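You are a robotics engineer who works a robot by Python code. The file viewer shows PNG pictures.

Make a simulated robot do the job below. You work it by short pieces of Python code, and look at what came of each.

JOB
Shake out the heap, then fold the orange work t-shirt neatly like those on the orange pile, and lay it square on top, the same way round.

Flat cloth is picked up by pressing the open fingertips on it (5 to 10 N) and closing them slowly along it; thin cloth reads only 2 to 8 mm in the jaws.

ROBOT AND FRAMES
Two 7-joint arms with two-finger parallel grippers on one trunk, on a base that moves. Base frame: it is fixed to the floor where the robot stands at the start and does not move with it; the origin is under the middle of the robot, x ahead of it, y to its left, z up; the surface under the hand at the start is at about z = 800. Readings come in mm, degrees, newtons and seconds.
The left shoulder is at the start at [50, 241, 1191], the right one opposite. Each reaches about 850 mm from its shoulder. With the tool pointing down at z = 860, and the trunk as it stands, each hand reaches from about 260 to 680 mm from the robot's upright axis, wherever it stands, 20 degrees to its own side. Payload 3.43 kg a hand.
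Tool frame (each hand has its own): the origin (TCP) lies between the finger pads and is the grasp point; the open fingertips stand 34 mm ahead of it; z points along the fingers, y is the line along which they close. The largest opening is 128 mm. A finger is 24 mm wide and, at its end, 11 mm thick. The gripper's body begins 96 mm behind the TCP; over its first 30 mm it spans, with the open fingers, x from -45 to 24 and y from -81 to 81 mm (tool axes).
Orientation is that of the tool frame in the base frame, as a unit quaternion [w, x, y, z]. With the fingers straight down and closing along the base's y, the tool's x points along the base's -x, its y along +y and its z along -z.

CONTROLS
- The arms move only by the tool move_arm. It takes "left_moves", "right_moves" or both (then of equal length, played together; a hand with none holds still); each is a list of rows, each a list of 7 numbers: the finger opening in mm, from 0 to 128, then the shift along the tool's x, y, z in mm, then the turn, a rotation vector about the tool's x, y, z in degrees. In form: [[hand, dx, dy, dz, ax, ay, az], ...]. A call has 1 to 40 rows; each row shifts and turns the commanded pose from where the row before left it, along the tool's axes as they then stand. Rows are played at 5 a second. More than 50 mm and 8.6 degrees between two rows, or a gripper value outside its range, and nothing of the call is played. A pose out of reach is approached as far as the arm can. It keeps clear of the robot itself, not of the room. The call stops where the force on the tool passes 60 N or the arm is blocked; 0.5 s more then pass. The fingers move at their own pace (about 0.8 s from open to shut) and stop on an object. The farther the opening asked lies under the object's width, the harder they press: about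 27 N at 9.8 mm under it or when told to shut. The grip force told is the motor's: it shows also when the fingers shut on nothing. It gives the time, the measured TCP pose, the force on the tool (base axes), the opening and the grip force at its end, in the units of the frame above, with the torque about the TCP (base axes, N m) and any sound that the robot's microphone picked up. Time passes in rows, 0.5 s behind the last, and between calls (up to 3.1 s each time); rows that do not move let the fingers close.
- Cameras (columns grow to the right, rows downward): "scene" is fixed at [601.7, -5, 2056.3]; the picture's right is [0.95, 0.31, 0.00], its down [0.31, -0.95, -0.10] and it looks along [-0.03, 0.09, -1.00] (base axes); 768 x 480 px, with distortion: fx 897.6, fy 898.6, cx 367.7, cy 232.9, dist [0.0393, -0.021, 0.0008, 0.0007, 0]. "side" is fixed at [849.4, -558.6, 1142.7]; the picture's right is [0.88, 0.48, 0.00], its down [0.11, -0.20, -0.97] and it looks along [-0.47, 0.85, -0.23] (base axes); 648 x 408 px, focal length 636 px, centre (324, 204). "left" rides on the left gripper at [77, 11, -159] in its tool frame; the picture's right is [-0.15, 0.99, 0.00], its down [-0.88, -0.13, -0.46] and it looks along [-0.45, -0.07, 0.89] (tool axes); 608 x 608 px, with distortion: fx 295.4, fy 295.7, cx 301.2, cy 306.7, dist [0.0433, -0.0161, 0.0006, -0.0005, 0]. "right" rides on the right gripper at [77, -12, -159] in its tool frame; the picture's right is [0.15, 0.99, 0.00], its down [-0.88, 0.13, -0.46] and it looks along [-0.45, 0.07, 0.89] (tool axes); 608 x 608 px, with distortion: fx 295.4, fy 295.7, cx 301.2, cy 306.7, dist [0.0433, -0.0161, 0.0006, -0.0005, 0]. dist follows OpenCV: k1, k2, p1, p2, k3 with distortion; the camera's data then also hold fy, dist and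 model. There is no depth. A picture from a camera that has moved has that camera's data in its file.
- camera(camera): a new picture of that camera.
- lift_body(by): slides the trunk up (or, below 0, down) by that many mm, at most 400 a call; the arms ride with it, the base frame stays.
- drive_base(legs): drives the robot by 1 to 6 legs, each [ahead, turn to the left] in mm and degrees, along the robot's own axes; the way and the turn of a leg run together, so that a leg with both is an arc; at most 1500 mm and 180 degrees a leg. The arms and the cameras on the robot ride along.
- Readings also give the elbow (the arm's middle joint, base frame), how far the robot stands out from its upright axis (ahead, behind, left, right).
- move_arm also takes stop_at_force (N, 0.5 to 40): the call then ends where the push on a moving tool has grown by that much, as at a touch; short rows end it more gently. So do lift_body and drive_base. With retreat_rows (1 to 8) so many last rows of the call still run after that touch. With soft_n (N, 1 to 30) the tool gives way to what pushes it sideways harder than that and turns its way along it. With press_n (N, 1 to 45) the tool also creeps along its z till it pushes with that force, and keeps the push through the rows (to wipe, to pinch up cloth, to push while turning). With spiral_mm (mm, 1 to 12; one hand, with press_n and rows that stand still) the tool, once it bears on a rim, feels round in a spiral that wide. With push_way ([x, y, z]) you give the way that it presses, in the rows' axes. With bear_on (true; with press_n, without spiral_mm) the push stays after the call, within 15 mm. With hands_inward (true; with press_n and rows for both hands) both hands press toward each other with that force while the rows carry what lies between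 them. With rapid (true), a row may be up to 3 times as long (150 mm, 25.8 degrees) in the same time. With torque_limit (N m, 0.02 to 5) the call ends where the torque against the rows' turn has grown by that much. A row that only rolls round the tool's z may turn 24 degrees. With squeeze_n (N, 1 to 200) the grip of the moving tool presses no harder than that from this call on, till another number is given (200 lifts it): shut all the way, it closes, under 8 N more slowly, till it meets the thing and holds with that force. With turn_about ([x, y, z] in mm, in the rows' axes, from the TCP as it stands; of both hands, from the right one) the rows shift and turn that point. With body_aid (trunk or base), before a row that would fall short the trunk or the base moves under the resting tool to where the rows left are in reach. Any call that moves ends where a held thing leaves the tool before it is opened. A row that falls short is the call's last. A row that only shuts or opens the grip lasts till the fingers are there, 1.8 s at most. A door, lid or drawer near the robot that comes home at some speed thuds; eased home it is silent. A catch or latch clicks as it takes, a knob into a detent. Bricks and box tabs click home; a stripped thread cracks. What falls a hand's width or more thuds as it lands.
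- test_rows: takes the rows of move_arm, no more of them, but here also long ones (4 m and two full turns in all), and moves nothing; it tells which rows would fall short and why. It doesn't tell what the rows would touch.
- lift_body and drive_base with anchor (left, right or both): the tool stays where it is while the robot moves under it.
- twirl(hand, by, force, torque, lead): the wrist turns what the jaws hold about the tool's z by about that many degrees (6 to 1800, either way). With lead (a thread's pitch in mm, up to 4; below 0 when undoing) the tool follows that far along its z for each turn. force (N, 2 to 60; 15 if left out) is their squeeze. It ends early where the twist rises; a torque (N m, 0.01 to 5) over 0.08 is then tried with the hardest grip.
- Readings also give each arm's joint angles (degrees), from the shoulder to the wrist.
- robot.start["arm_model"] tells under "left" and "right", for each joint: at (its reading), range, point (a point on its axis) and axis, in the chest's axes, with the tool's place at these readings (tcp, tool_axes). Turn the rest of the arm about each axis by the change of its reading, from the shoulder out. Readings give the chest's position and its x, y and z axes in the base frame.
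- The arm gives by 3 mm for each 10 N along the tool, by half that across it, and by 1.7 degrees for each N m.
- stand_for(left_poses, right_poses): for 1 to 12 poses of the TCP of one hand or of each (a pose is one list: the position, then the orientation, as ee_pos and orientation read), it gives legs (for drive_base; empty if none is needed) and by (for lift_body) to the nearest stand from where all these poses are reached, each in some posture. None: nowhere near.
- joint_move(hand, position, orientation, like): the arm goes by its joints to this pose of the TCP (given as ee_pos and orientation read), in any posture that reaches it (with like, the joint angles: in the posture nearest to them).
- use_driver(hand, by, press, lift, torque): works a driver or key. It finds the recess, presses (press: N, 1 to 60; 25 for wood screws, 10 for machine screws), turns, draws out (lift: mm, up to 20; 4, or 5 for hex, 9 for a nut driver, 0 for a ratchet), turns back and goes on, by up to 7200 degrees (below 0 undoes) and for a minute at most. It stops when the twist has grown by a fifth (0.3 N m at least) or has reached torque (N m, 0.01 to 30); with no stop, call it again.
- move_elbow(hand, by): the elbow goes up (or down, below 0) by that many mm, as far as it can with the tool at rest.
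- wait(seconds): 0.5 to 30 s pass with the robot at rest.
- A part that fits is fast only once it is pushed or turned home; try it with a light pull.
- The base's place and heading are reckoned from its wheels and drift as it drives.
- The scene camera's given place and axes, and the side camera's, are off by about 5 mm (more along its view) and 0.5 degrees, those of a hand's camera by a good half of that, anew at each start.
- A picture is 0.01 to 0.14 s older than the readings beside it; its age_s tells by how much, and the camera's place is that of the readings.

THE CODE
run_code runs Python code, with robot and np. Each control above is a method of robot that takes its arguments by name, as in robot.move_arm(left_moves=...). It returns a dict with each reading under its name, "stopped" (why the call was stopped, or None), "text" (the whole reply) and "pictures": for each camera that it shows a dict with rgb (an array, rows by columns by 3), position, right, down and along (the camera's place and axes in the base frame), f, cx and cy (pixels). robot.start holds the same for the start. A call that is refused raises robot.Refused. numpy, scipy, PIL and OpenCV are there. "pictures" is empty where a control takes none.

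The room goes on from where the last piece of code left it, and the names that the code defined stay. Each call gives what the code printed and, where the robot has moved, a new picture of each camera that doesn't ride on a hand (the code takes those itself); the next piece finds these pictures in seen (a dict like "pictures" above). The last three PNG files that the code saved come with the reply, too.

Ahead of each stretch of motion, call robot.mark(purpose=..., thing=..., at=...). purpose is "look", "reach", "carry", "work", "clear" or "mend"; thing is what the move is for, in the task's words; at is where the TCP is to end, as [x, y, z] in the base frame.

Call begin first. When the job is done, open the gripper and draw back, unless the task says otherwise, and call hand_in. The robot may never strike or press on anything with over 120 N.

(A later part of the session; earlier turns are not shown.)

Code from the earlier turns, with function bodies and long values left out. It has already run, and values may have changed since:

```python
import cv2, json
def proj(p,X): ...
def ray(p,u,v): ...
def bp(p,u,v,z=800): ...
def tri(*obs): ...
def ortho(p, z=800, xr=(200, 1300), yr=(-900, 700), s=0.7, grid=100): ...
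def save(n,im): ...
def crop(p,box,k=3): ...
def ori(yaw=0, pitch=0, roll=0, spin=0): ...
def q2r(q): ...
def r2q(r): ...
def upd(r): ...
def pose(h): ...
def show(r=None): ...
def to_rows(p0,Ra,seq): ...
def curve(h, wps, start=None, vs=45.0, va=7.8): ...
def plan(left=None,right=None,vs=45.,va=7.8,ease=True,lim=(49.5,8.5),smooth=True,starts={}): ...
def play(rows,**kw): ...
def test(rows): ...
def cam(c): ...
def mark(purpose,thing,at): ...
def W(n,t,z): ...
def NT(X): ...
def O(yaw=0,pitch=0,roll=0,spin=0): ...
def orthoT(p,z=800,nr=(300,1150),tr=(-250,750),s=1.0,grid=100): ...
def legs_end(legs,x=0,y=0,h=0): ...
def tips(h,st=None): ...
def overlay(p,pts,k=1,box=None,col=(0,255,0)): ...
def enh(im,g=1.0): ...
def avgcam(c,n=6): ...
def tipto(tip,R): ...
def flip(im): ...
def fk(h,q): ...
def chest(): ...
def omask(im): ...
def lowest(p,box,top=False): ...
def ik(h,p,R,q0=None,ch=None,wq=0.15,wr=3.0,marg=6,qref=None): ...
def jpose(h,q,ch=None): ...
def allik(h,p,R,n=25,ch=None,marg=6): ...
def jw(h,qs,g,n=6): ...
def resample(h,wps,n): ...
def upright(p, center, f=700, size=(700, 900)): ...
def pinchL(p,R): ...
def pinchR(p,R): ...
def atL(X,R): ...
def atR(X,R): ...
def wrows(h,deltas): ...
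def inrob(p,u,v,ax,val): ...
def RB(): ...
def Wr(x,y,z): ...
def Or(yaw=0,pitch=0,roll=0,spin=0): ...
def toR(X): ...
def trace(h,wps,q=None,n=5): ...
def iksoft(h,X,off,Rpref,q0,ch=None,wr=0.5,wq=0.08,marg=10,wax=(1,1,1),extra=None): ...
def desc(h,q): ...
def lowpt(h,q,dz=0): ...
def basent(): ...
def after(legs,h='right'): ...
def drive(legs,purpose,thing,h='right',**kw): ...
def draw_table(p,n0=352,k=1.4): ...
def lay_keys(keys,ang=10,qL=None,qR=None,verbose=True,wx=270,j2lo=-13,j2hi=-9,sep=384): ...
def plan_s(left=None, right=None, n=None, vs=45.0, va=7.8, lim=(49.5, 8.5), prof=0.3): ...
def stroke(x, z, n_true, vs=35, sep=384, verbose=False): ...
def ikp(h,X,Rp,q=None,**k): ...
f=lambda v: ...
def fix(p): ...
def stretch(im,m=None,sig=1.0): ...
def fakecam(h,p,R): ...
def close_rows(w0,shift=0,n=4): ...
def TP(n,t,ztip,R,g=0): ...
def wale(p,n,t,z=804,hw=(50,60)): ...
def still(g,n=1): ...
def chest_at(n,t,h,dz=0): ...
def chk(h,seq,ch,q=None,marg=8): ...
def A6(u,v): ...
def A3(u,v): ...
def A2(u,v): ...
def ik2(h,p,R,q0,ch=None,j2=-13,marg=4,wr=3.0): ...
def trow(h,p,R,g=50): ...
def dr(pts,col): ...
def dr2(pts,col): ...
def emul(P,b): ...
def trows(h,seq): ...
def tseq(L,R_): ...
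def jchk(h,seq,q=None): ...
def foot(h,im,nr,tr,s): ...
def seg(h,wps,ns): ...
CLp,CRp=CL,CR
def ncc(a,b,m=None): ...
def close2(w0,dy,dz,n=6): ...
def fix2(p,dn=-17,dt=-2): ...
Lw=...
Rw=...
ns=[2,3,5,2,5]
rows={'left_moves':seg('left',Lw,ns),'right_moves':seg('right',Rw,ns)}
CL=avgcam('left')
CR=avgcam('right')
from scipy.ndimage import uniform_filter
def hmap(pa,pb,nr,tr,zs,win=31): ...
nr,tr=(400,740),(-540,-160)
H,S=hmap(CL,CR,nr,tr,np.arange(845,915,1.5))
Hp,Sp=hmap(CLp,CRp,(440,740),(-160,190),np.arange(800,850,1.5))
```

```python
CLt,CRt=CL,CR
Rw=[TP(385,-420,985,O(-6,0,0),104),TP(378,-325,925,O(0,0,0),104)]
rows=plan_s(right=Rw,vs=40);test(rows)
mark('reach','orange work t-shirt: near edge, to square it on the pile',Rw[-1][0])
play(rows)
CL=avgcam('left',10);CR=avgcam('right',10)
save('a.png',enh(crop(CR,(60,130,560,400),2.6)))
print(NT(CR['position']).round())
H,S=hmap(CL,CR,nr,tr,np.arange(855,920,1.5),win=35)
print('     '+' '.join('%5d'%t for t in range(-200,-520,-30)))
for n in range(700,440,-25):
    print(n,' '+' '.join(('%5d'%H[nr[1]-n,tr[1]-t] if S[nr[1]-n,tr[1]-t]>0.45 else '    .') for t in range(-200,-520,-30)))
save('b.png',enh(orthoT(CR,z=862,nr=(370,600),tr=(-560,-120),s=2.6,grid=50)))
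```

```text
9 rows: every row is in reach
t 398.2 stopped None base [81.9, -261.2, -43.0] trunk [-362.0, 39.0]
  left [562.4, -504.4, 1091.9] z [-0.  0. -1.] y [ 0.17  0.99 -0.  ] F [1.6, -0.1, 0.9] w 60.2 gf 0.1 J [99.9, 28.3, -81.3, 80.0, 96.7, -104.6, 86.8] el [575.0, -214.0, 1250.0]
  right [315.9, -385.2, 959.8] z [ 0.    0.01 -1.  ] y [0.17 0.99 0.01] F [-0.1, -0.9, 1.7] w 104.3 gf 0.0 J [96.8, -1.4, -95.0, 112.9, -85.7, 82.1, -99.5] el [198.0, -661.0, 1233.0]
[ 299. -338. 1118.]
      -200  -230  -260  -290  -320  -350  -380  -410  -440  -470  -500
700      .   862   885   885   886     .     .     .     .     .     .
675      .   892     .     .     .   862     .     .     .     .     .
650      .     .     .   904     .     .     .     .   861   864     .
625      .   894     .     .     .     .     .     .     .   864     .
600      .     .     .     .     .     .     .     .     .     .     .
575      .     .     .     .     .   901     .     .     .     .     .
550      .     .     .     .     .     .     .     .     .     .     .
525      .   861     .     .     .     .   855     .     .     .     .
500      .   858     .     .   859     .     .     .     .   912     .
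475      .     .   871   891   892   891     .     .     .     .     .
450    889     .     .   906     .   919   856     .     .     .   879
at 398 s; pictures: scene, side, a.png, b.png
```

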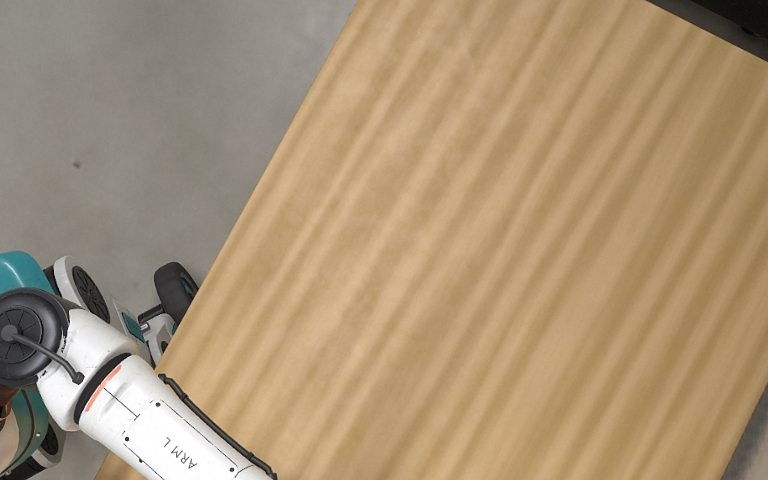

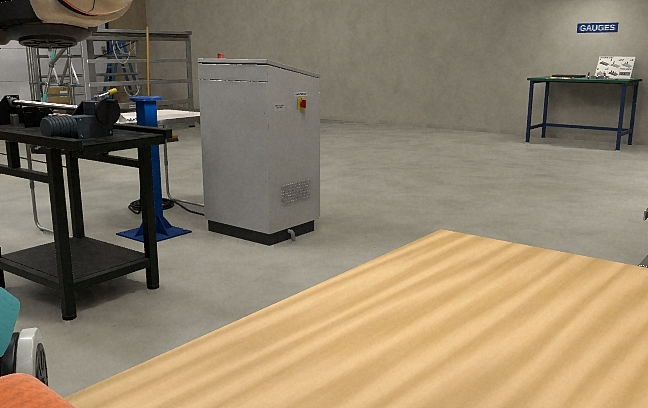

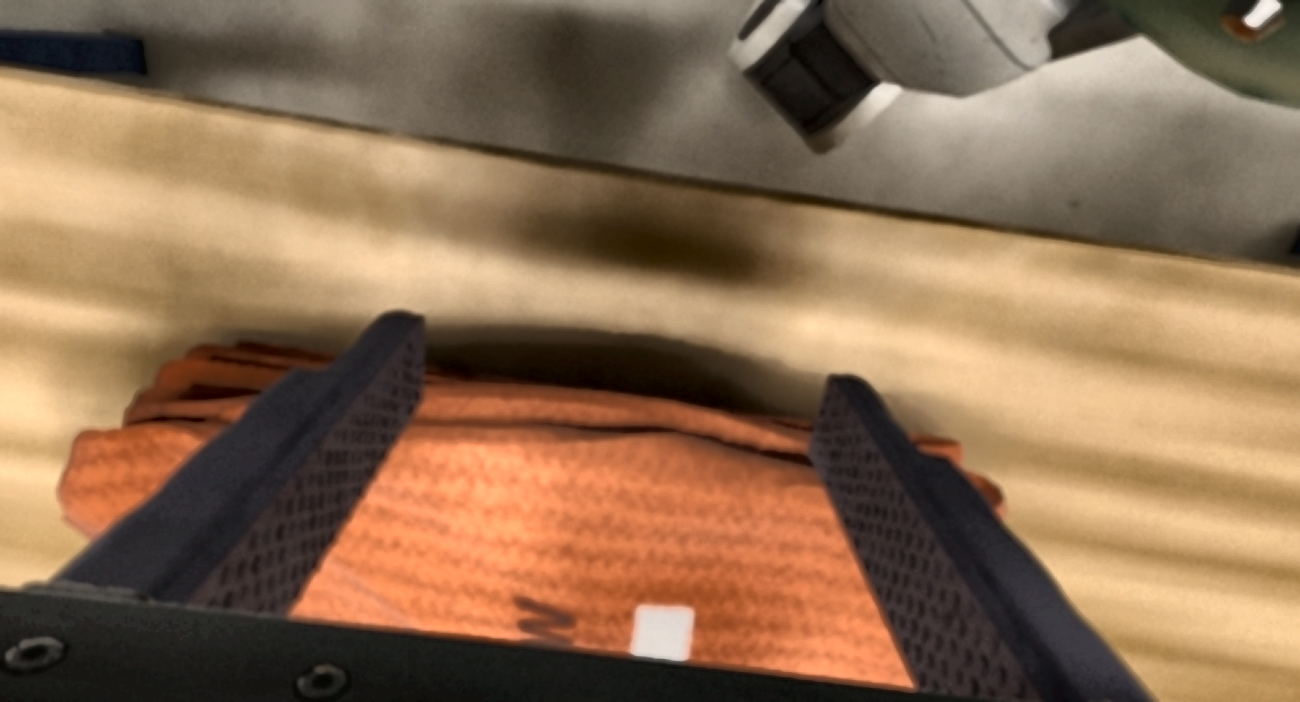

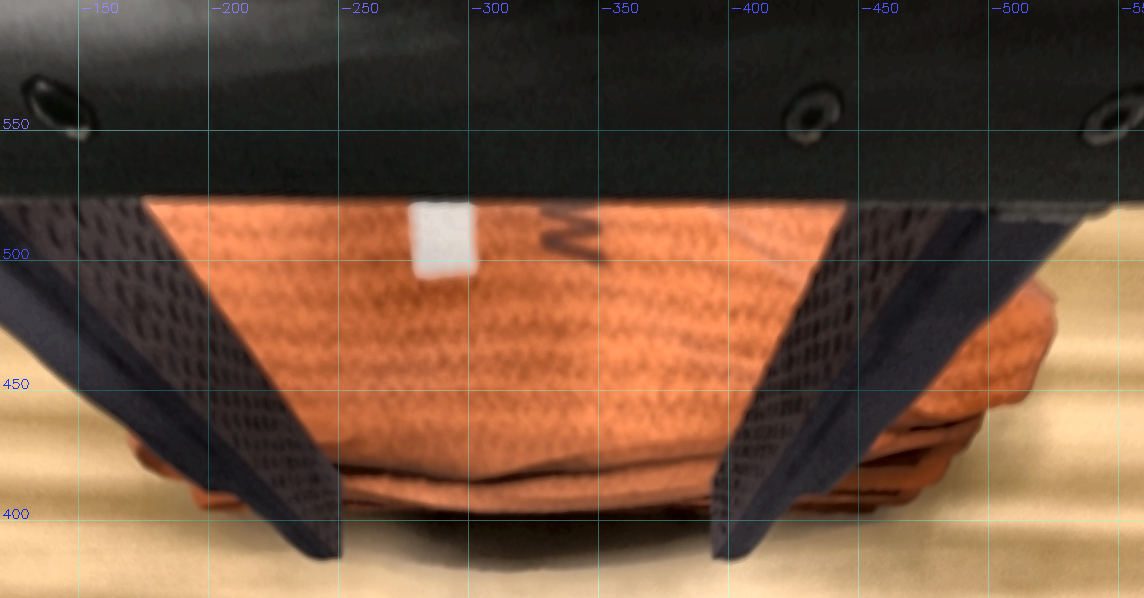

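```python
Lw=[TP(664,-387,925,O(0,0,0),70),TP(666,-387,872,O(0,0,0),70),TP(666,-387,871,O(0,0,0),70),TP(666,-387,871,O(0,0,0),70),TP(666,-387,872,O(0,0,0),70),TP(666,-387,915,O(0,0,0),70),TP(620,-380,1075,O(0,0,0),100)]
Rw=[TP(381,-325,875,O(0,0,0),104),TP(384,-325,847,O(0,0,0),104),TP(408,-325,848,O(0,0,0),104),TP(422,-325,860,O(0,0,0),104),TP(420,-325,861,O(0,0,0),104),TP(392,-325,872,O(0,0,0),104),TP(385,-335,1010,O(0,0,4),104)]
ns=[4,4,4,3,1,3,5]
rows={'left_moves':seg('left',Lw,ns),'right_moves':seg('right',Rw,ns)};test(rows)
mark('work','orange work t-shirt: square and flatten it on the pile',Rw[3][0])
n1=sum(ns[:5])
play({k:v[:n1] for k,v in rows.items()})
mark('clear','orange work t-shirt: squared on the pile',Rw[-1][0])
play({k:v[n1:] for k,v in rows.items()})
CL=avgcam('left',10);CR=avgcam('right',10)
save('a.png',np.hstack([enh(crop(p,(0,0,608,450),1.25)) for p in (CL,CR)]))
save('b.png',enh(orthoT(CL,z=880,nr=(380,780),tr=(-580,-120),s=2.4,grid=50)))
save('c.png',enh(orthoT(CR,z=862,nr=(370,700),tr=(-580,-120),s=2.4,grid=50)))
print(NT(CL['position']).round(),NT(CR['position']).round())
```

```text
24 rows: every row is in reach
t 401.9 stopped None base [81.9, -261.2, -43.0] trunk [-362.0, 39.0]
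  left [590.4, -496.2, 907.1] z [ 0.  0. -1.] y [0.18 0.98 0.  ] F [-0.2, -0.9, 4.4] w 70.0 gf 0.0 J [81.3, 31.8, -86.7, 81.1, 82.7, -87.8, 82.2] el [582.0, -197.0, 1158.0]
  right [358.4, -392.4, 894.7] z [ 0.01 -0.   -1.  ] y [0.17 0.99 0.  ] F [0.9, 0.4, -0.9] w 104.3 gf 0.1 J [90.5, -5.1, -102.6, 101.8, -92.5, 77.4, -106.0] el [211.0, -647.0, 1196.0]
t 404.0 stopped None base [81.8, -261.2, -43.0] trunk [-369.0, 32.0]
  left [545.0, -480.6, 1109.2] z [ 0.01  0.   -1.  ] y [0.17 0.98 0.  ] F [1.5, -0.4, 0.3] w 100.2 gf 0.1 J [105.0, 32.0, -84.9, 87.3, 102.1, -103.6, 90.3] el [577.0, -191.0, 1271.0]
  right [321.6, -397.8, 1044.4] z [ 0.02  0.07 -1.  ] y [0.17 0.98 0.07] F [0.4, -0.3, -0.9] w 104.3 gf 0.1 J [102.7, 3.8, -84.5, 111.6, -75.2, 87.2, -104.6] el [175.0, -679.0, 1269.0]
[ 542. -368. 1268.] [ 306. -359. 1201.]
at 404 s; pictures: scene, side, a.png, b.png, c.png
```

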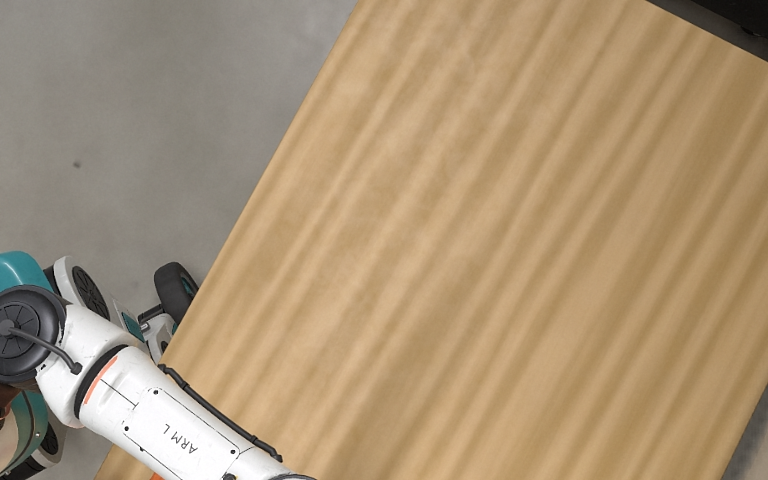

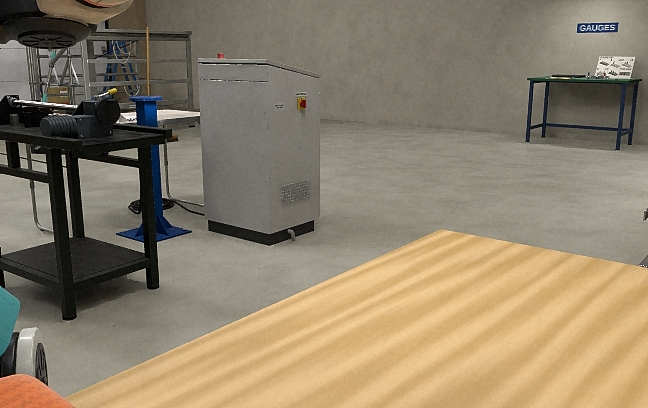

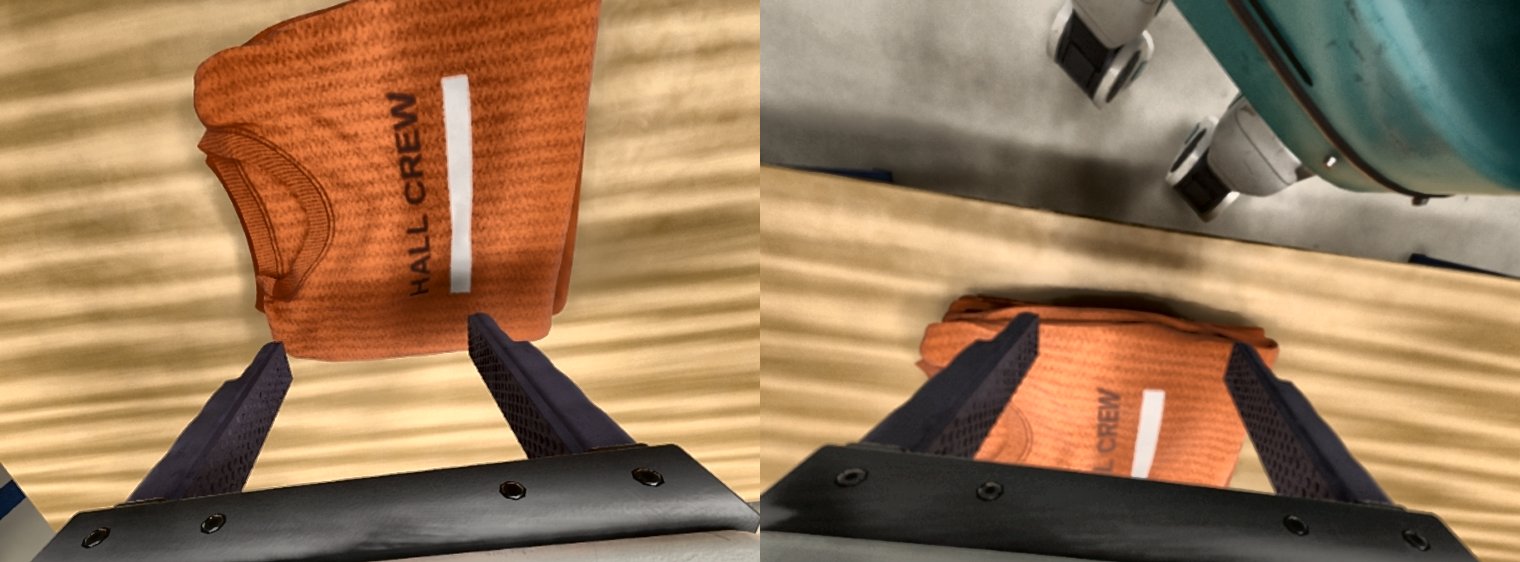

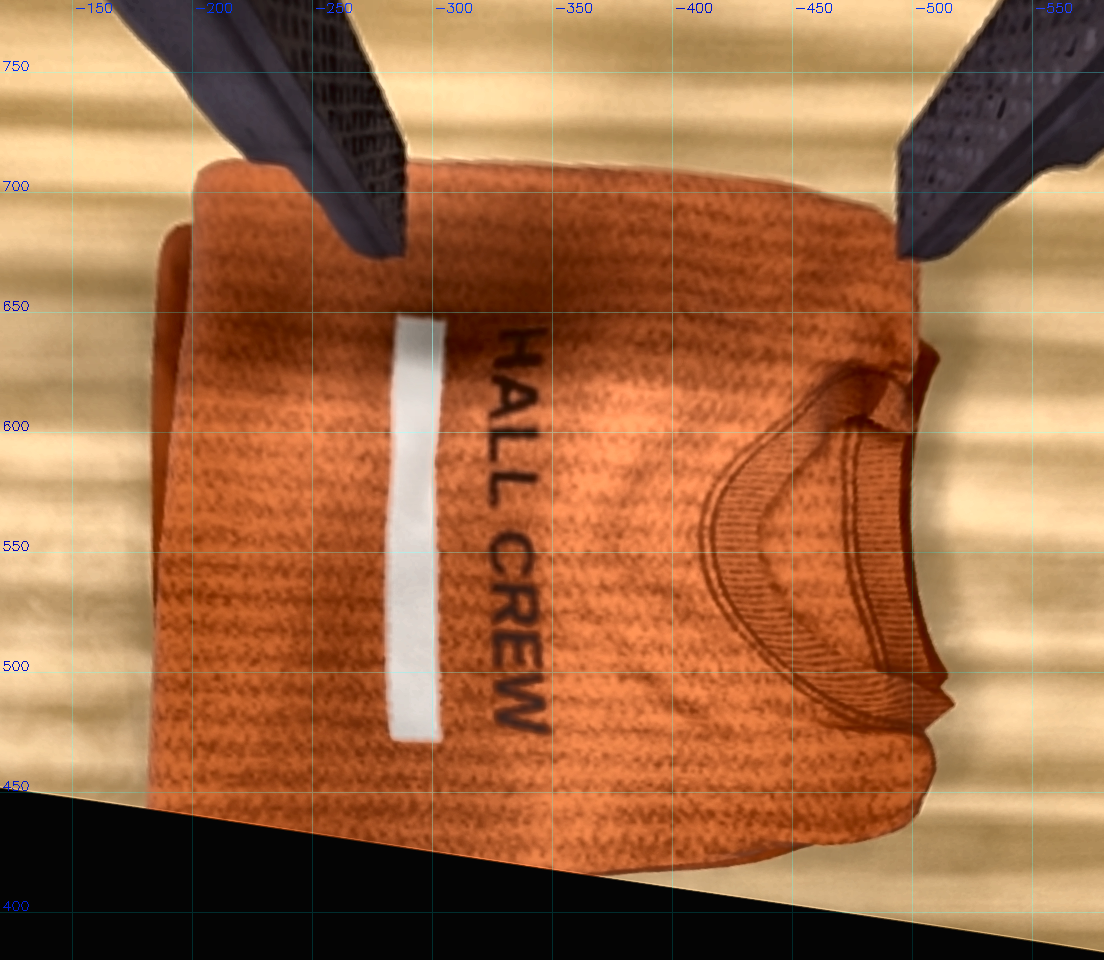

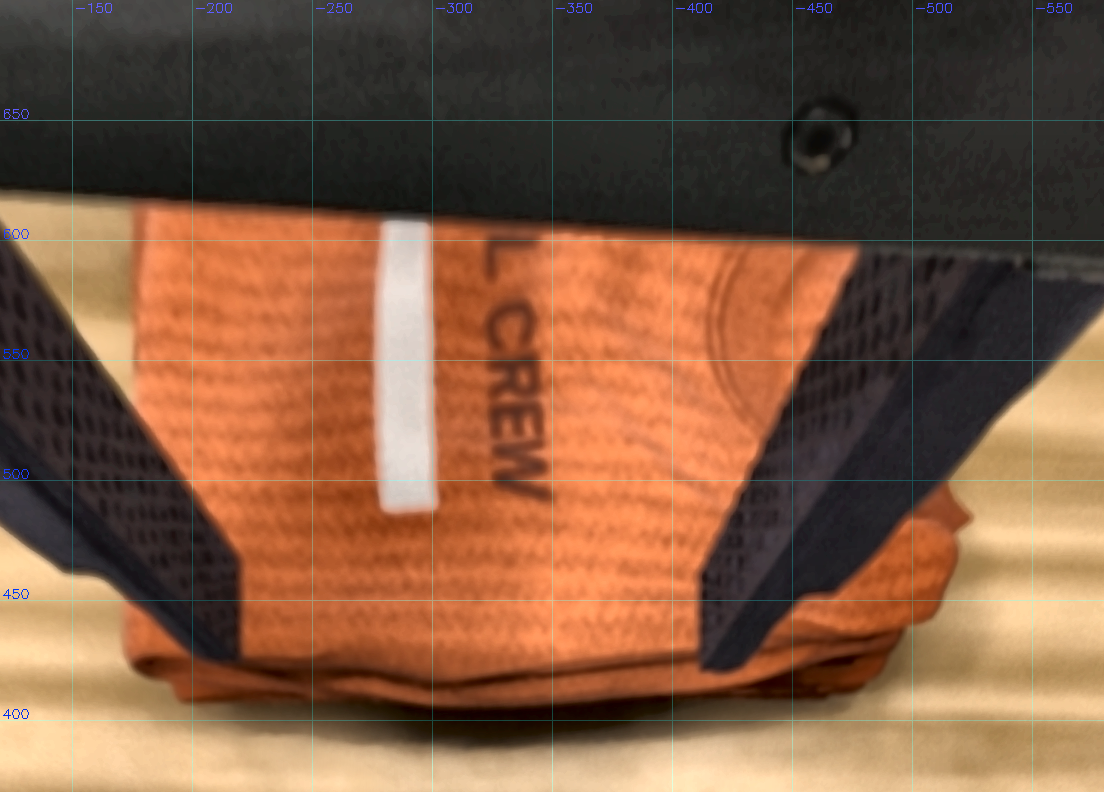

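```python
Lw=[TP(775,-110,1030,O(-80,0,0),100)]
Rw=[TP(290,-620,1040,O(-10,0,0),104)]
rows=plan_s(left=Lw,right=Rw,vs=45);test(rows)
mark('clear','orange work t-shirt: done, hands away from the pile',Lw[-1][0])
play(rows)
CL=avgcam('left',10);CR=avgcam('right',10);SC=avgcam('scene')
save('a.png',enh(crop(CL,(0,100,608,420),2.3)))
save('b.png',enh(crop(CR,(200,100,608,420),3)))
save('c.png',enh(orthoT(CL,z=870,nr=(380,800),tr=(-580,-100),s=2.3,grid=50)))
print(NT(CL['position']).round(),NT(CR['position']).round())
```

```text
15 rows: every row is in reach
t 407.5 stopped None base [81.9, -261.2, -43.0] trunk [-369.0, 32.0]
  left [746.1, -241.6, 1062.4] z [-0.01 -0.   -1.  ] y [ 1.    0.   -0.01] F [-0.4, 0.0, -0.7] w 100.2 gf 0.1 J [98.6, 67.3, -83.6, 81.2, 91.4, -104.8, -32.5] el [573.0, -9.0, 1222.0]
  right [179.6, -660.8, 1074.5] z [-0.   -0.01 -1.  ] y [ 0.34  0.94 -0.01] F [0.4, 0.7, -0.2] w 104.3 gf 0.1 J [101.6, 57.9, -79.5, 125.8, -73.0, 102.8, -132.7] el [-88.0, -777.0, 1239.0]
[ 775.  -32. 1221.] [ 211. -617. 1233.]
at 407 s; pictures: scene, side, a.png, b.png, c.png
```

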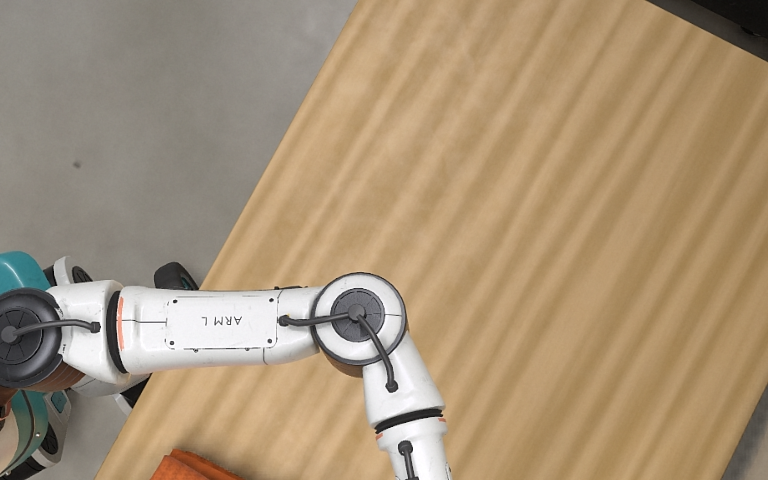

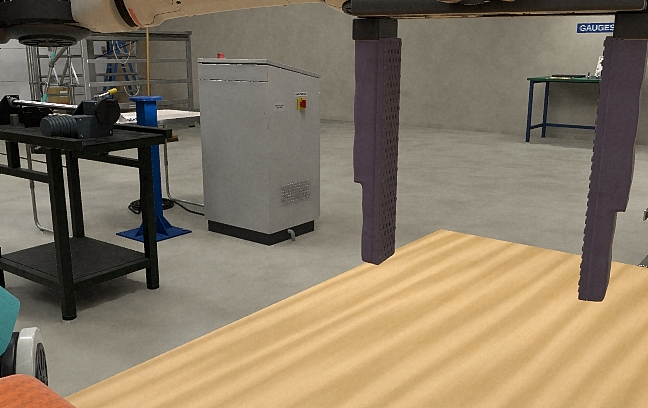

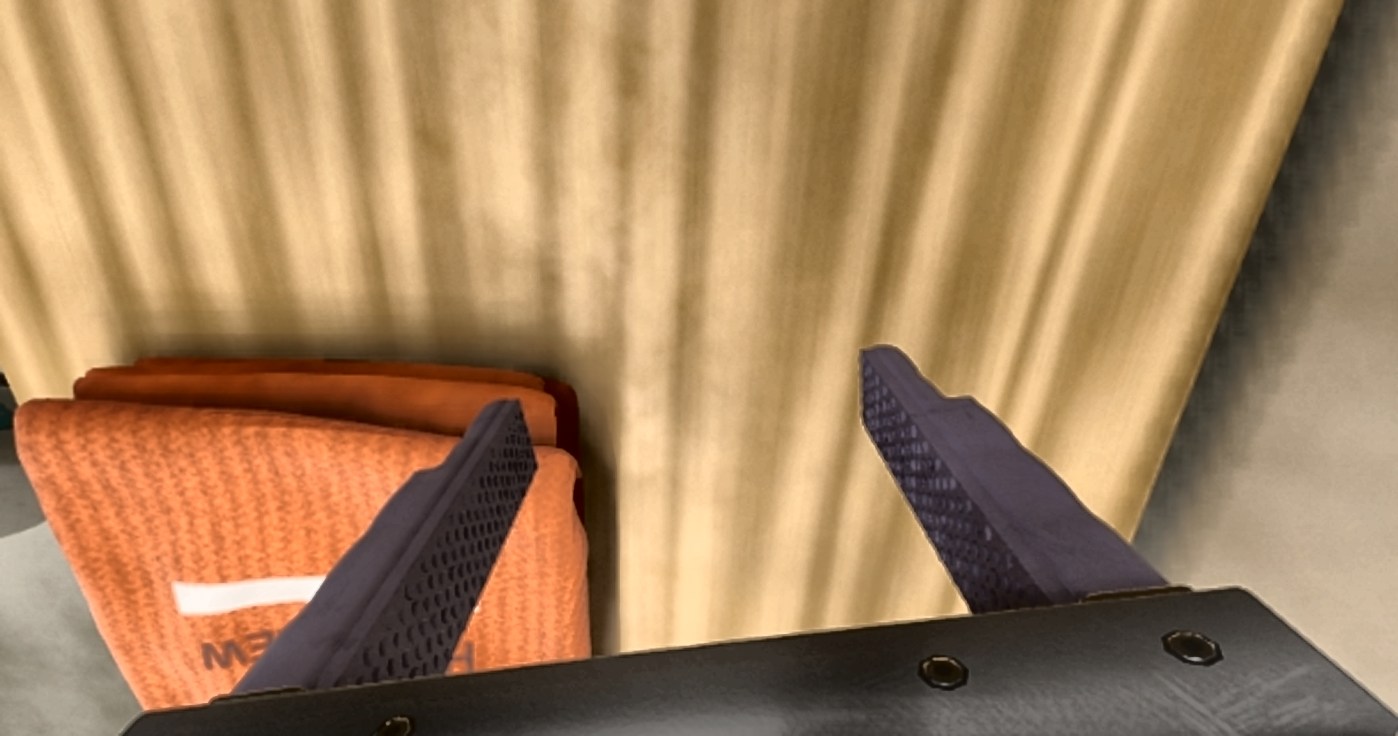

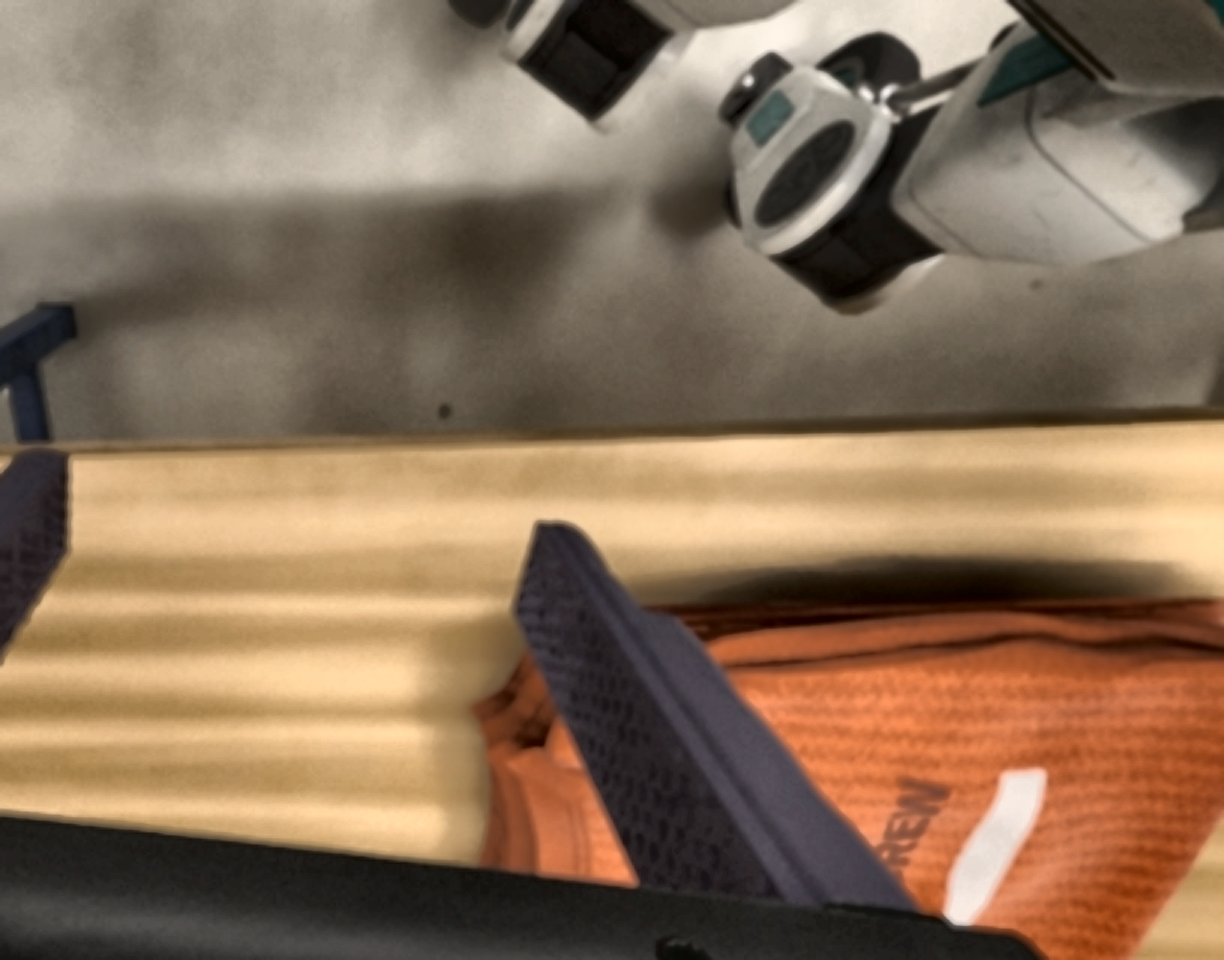

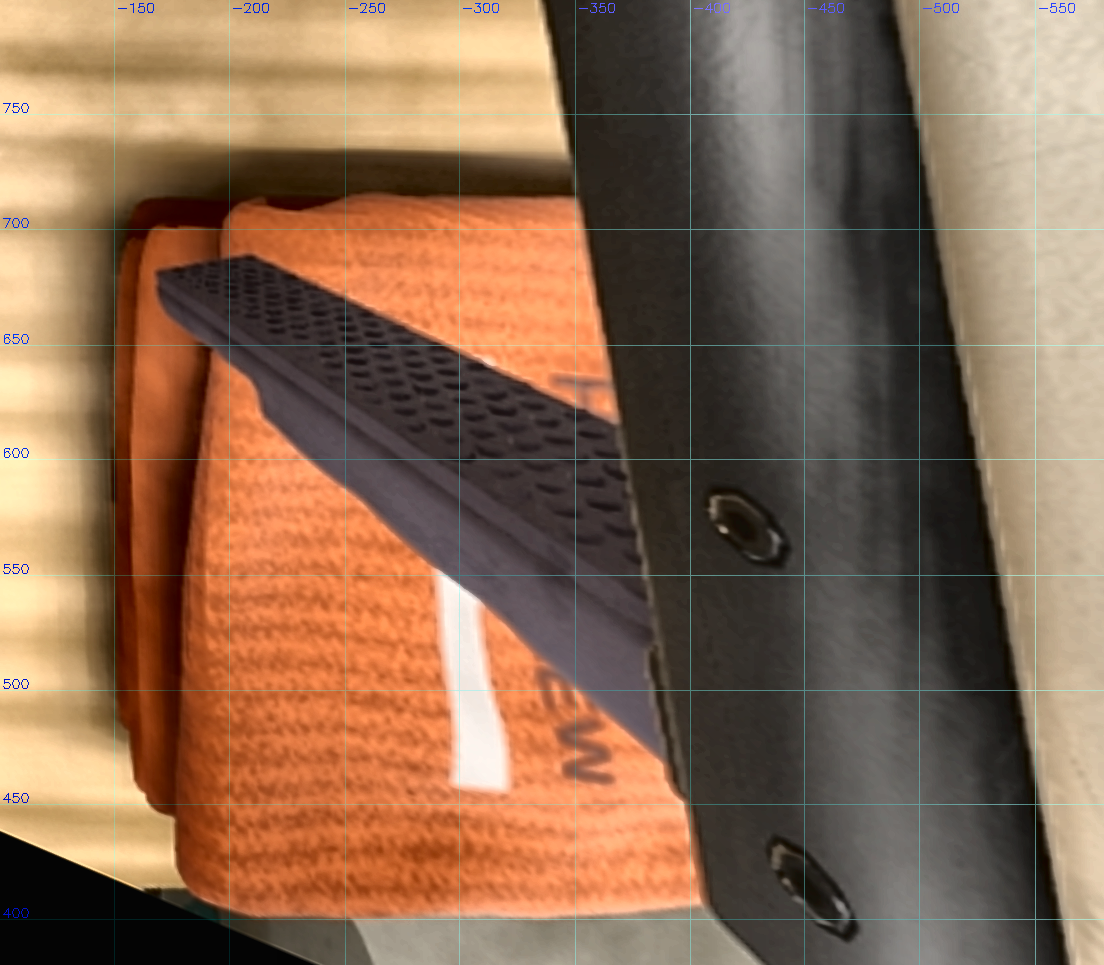

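Request:
hand_in()

```text
Handed in.
```

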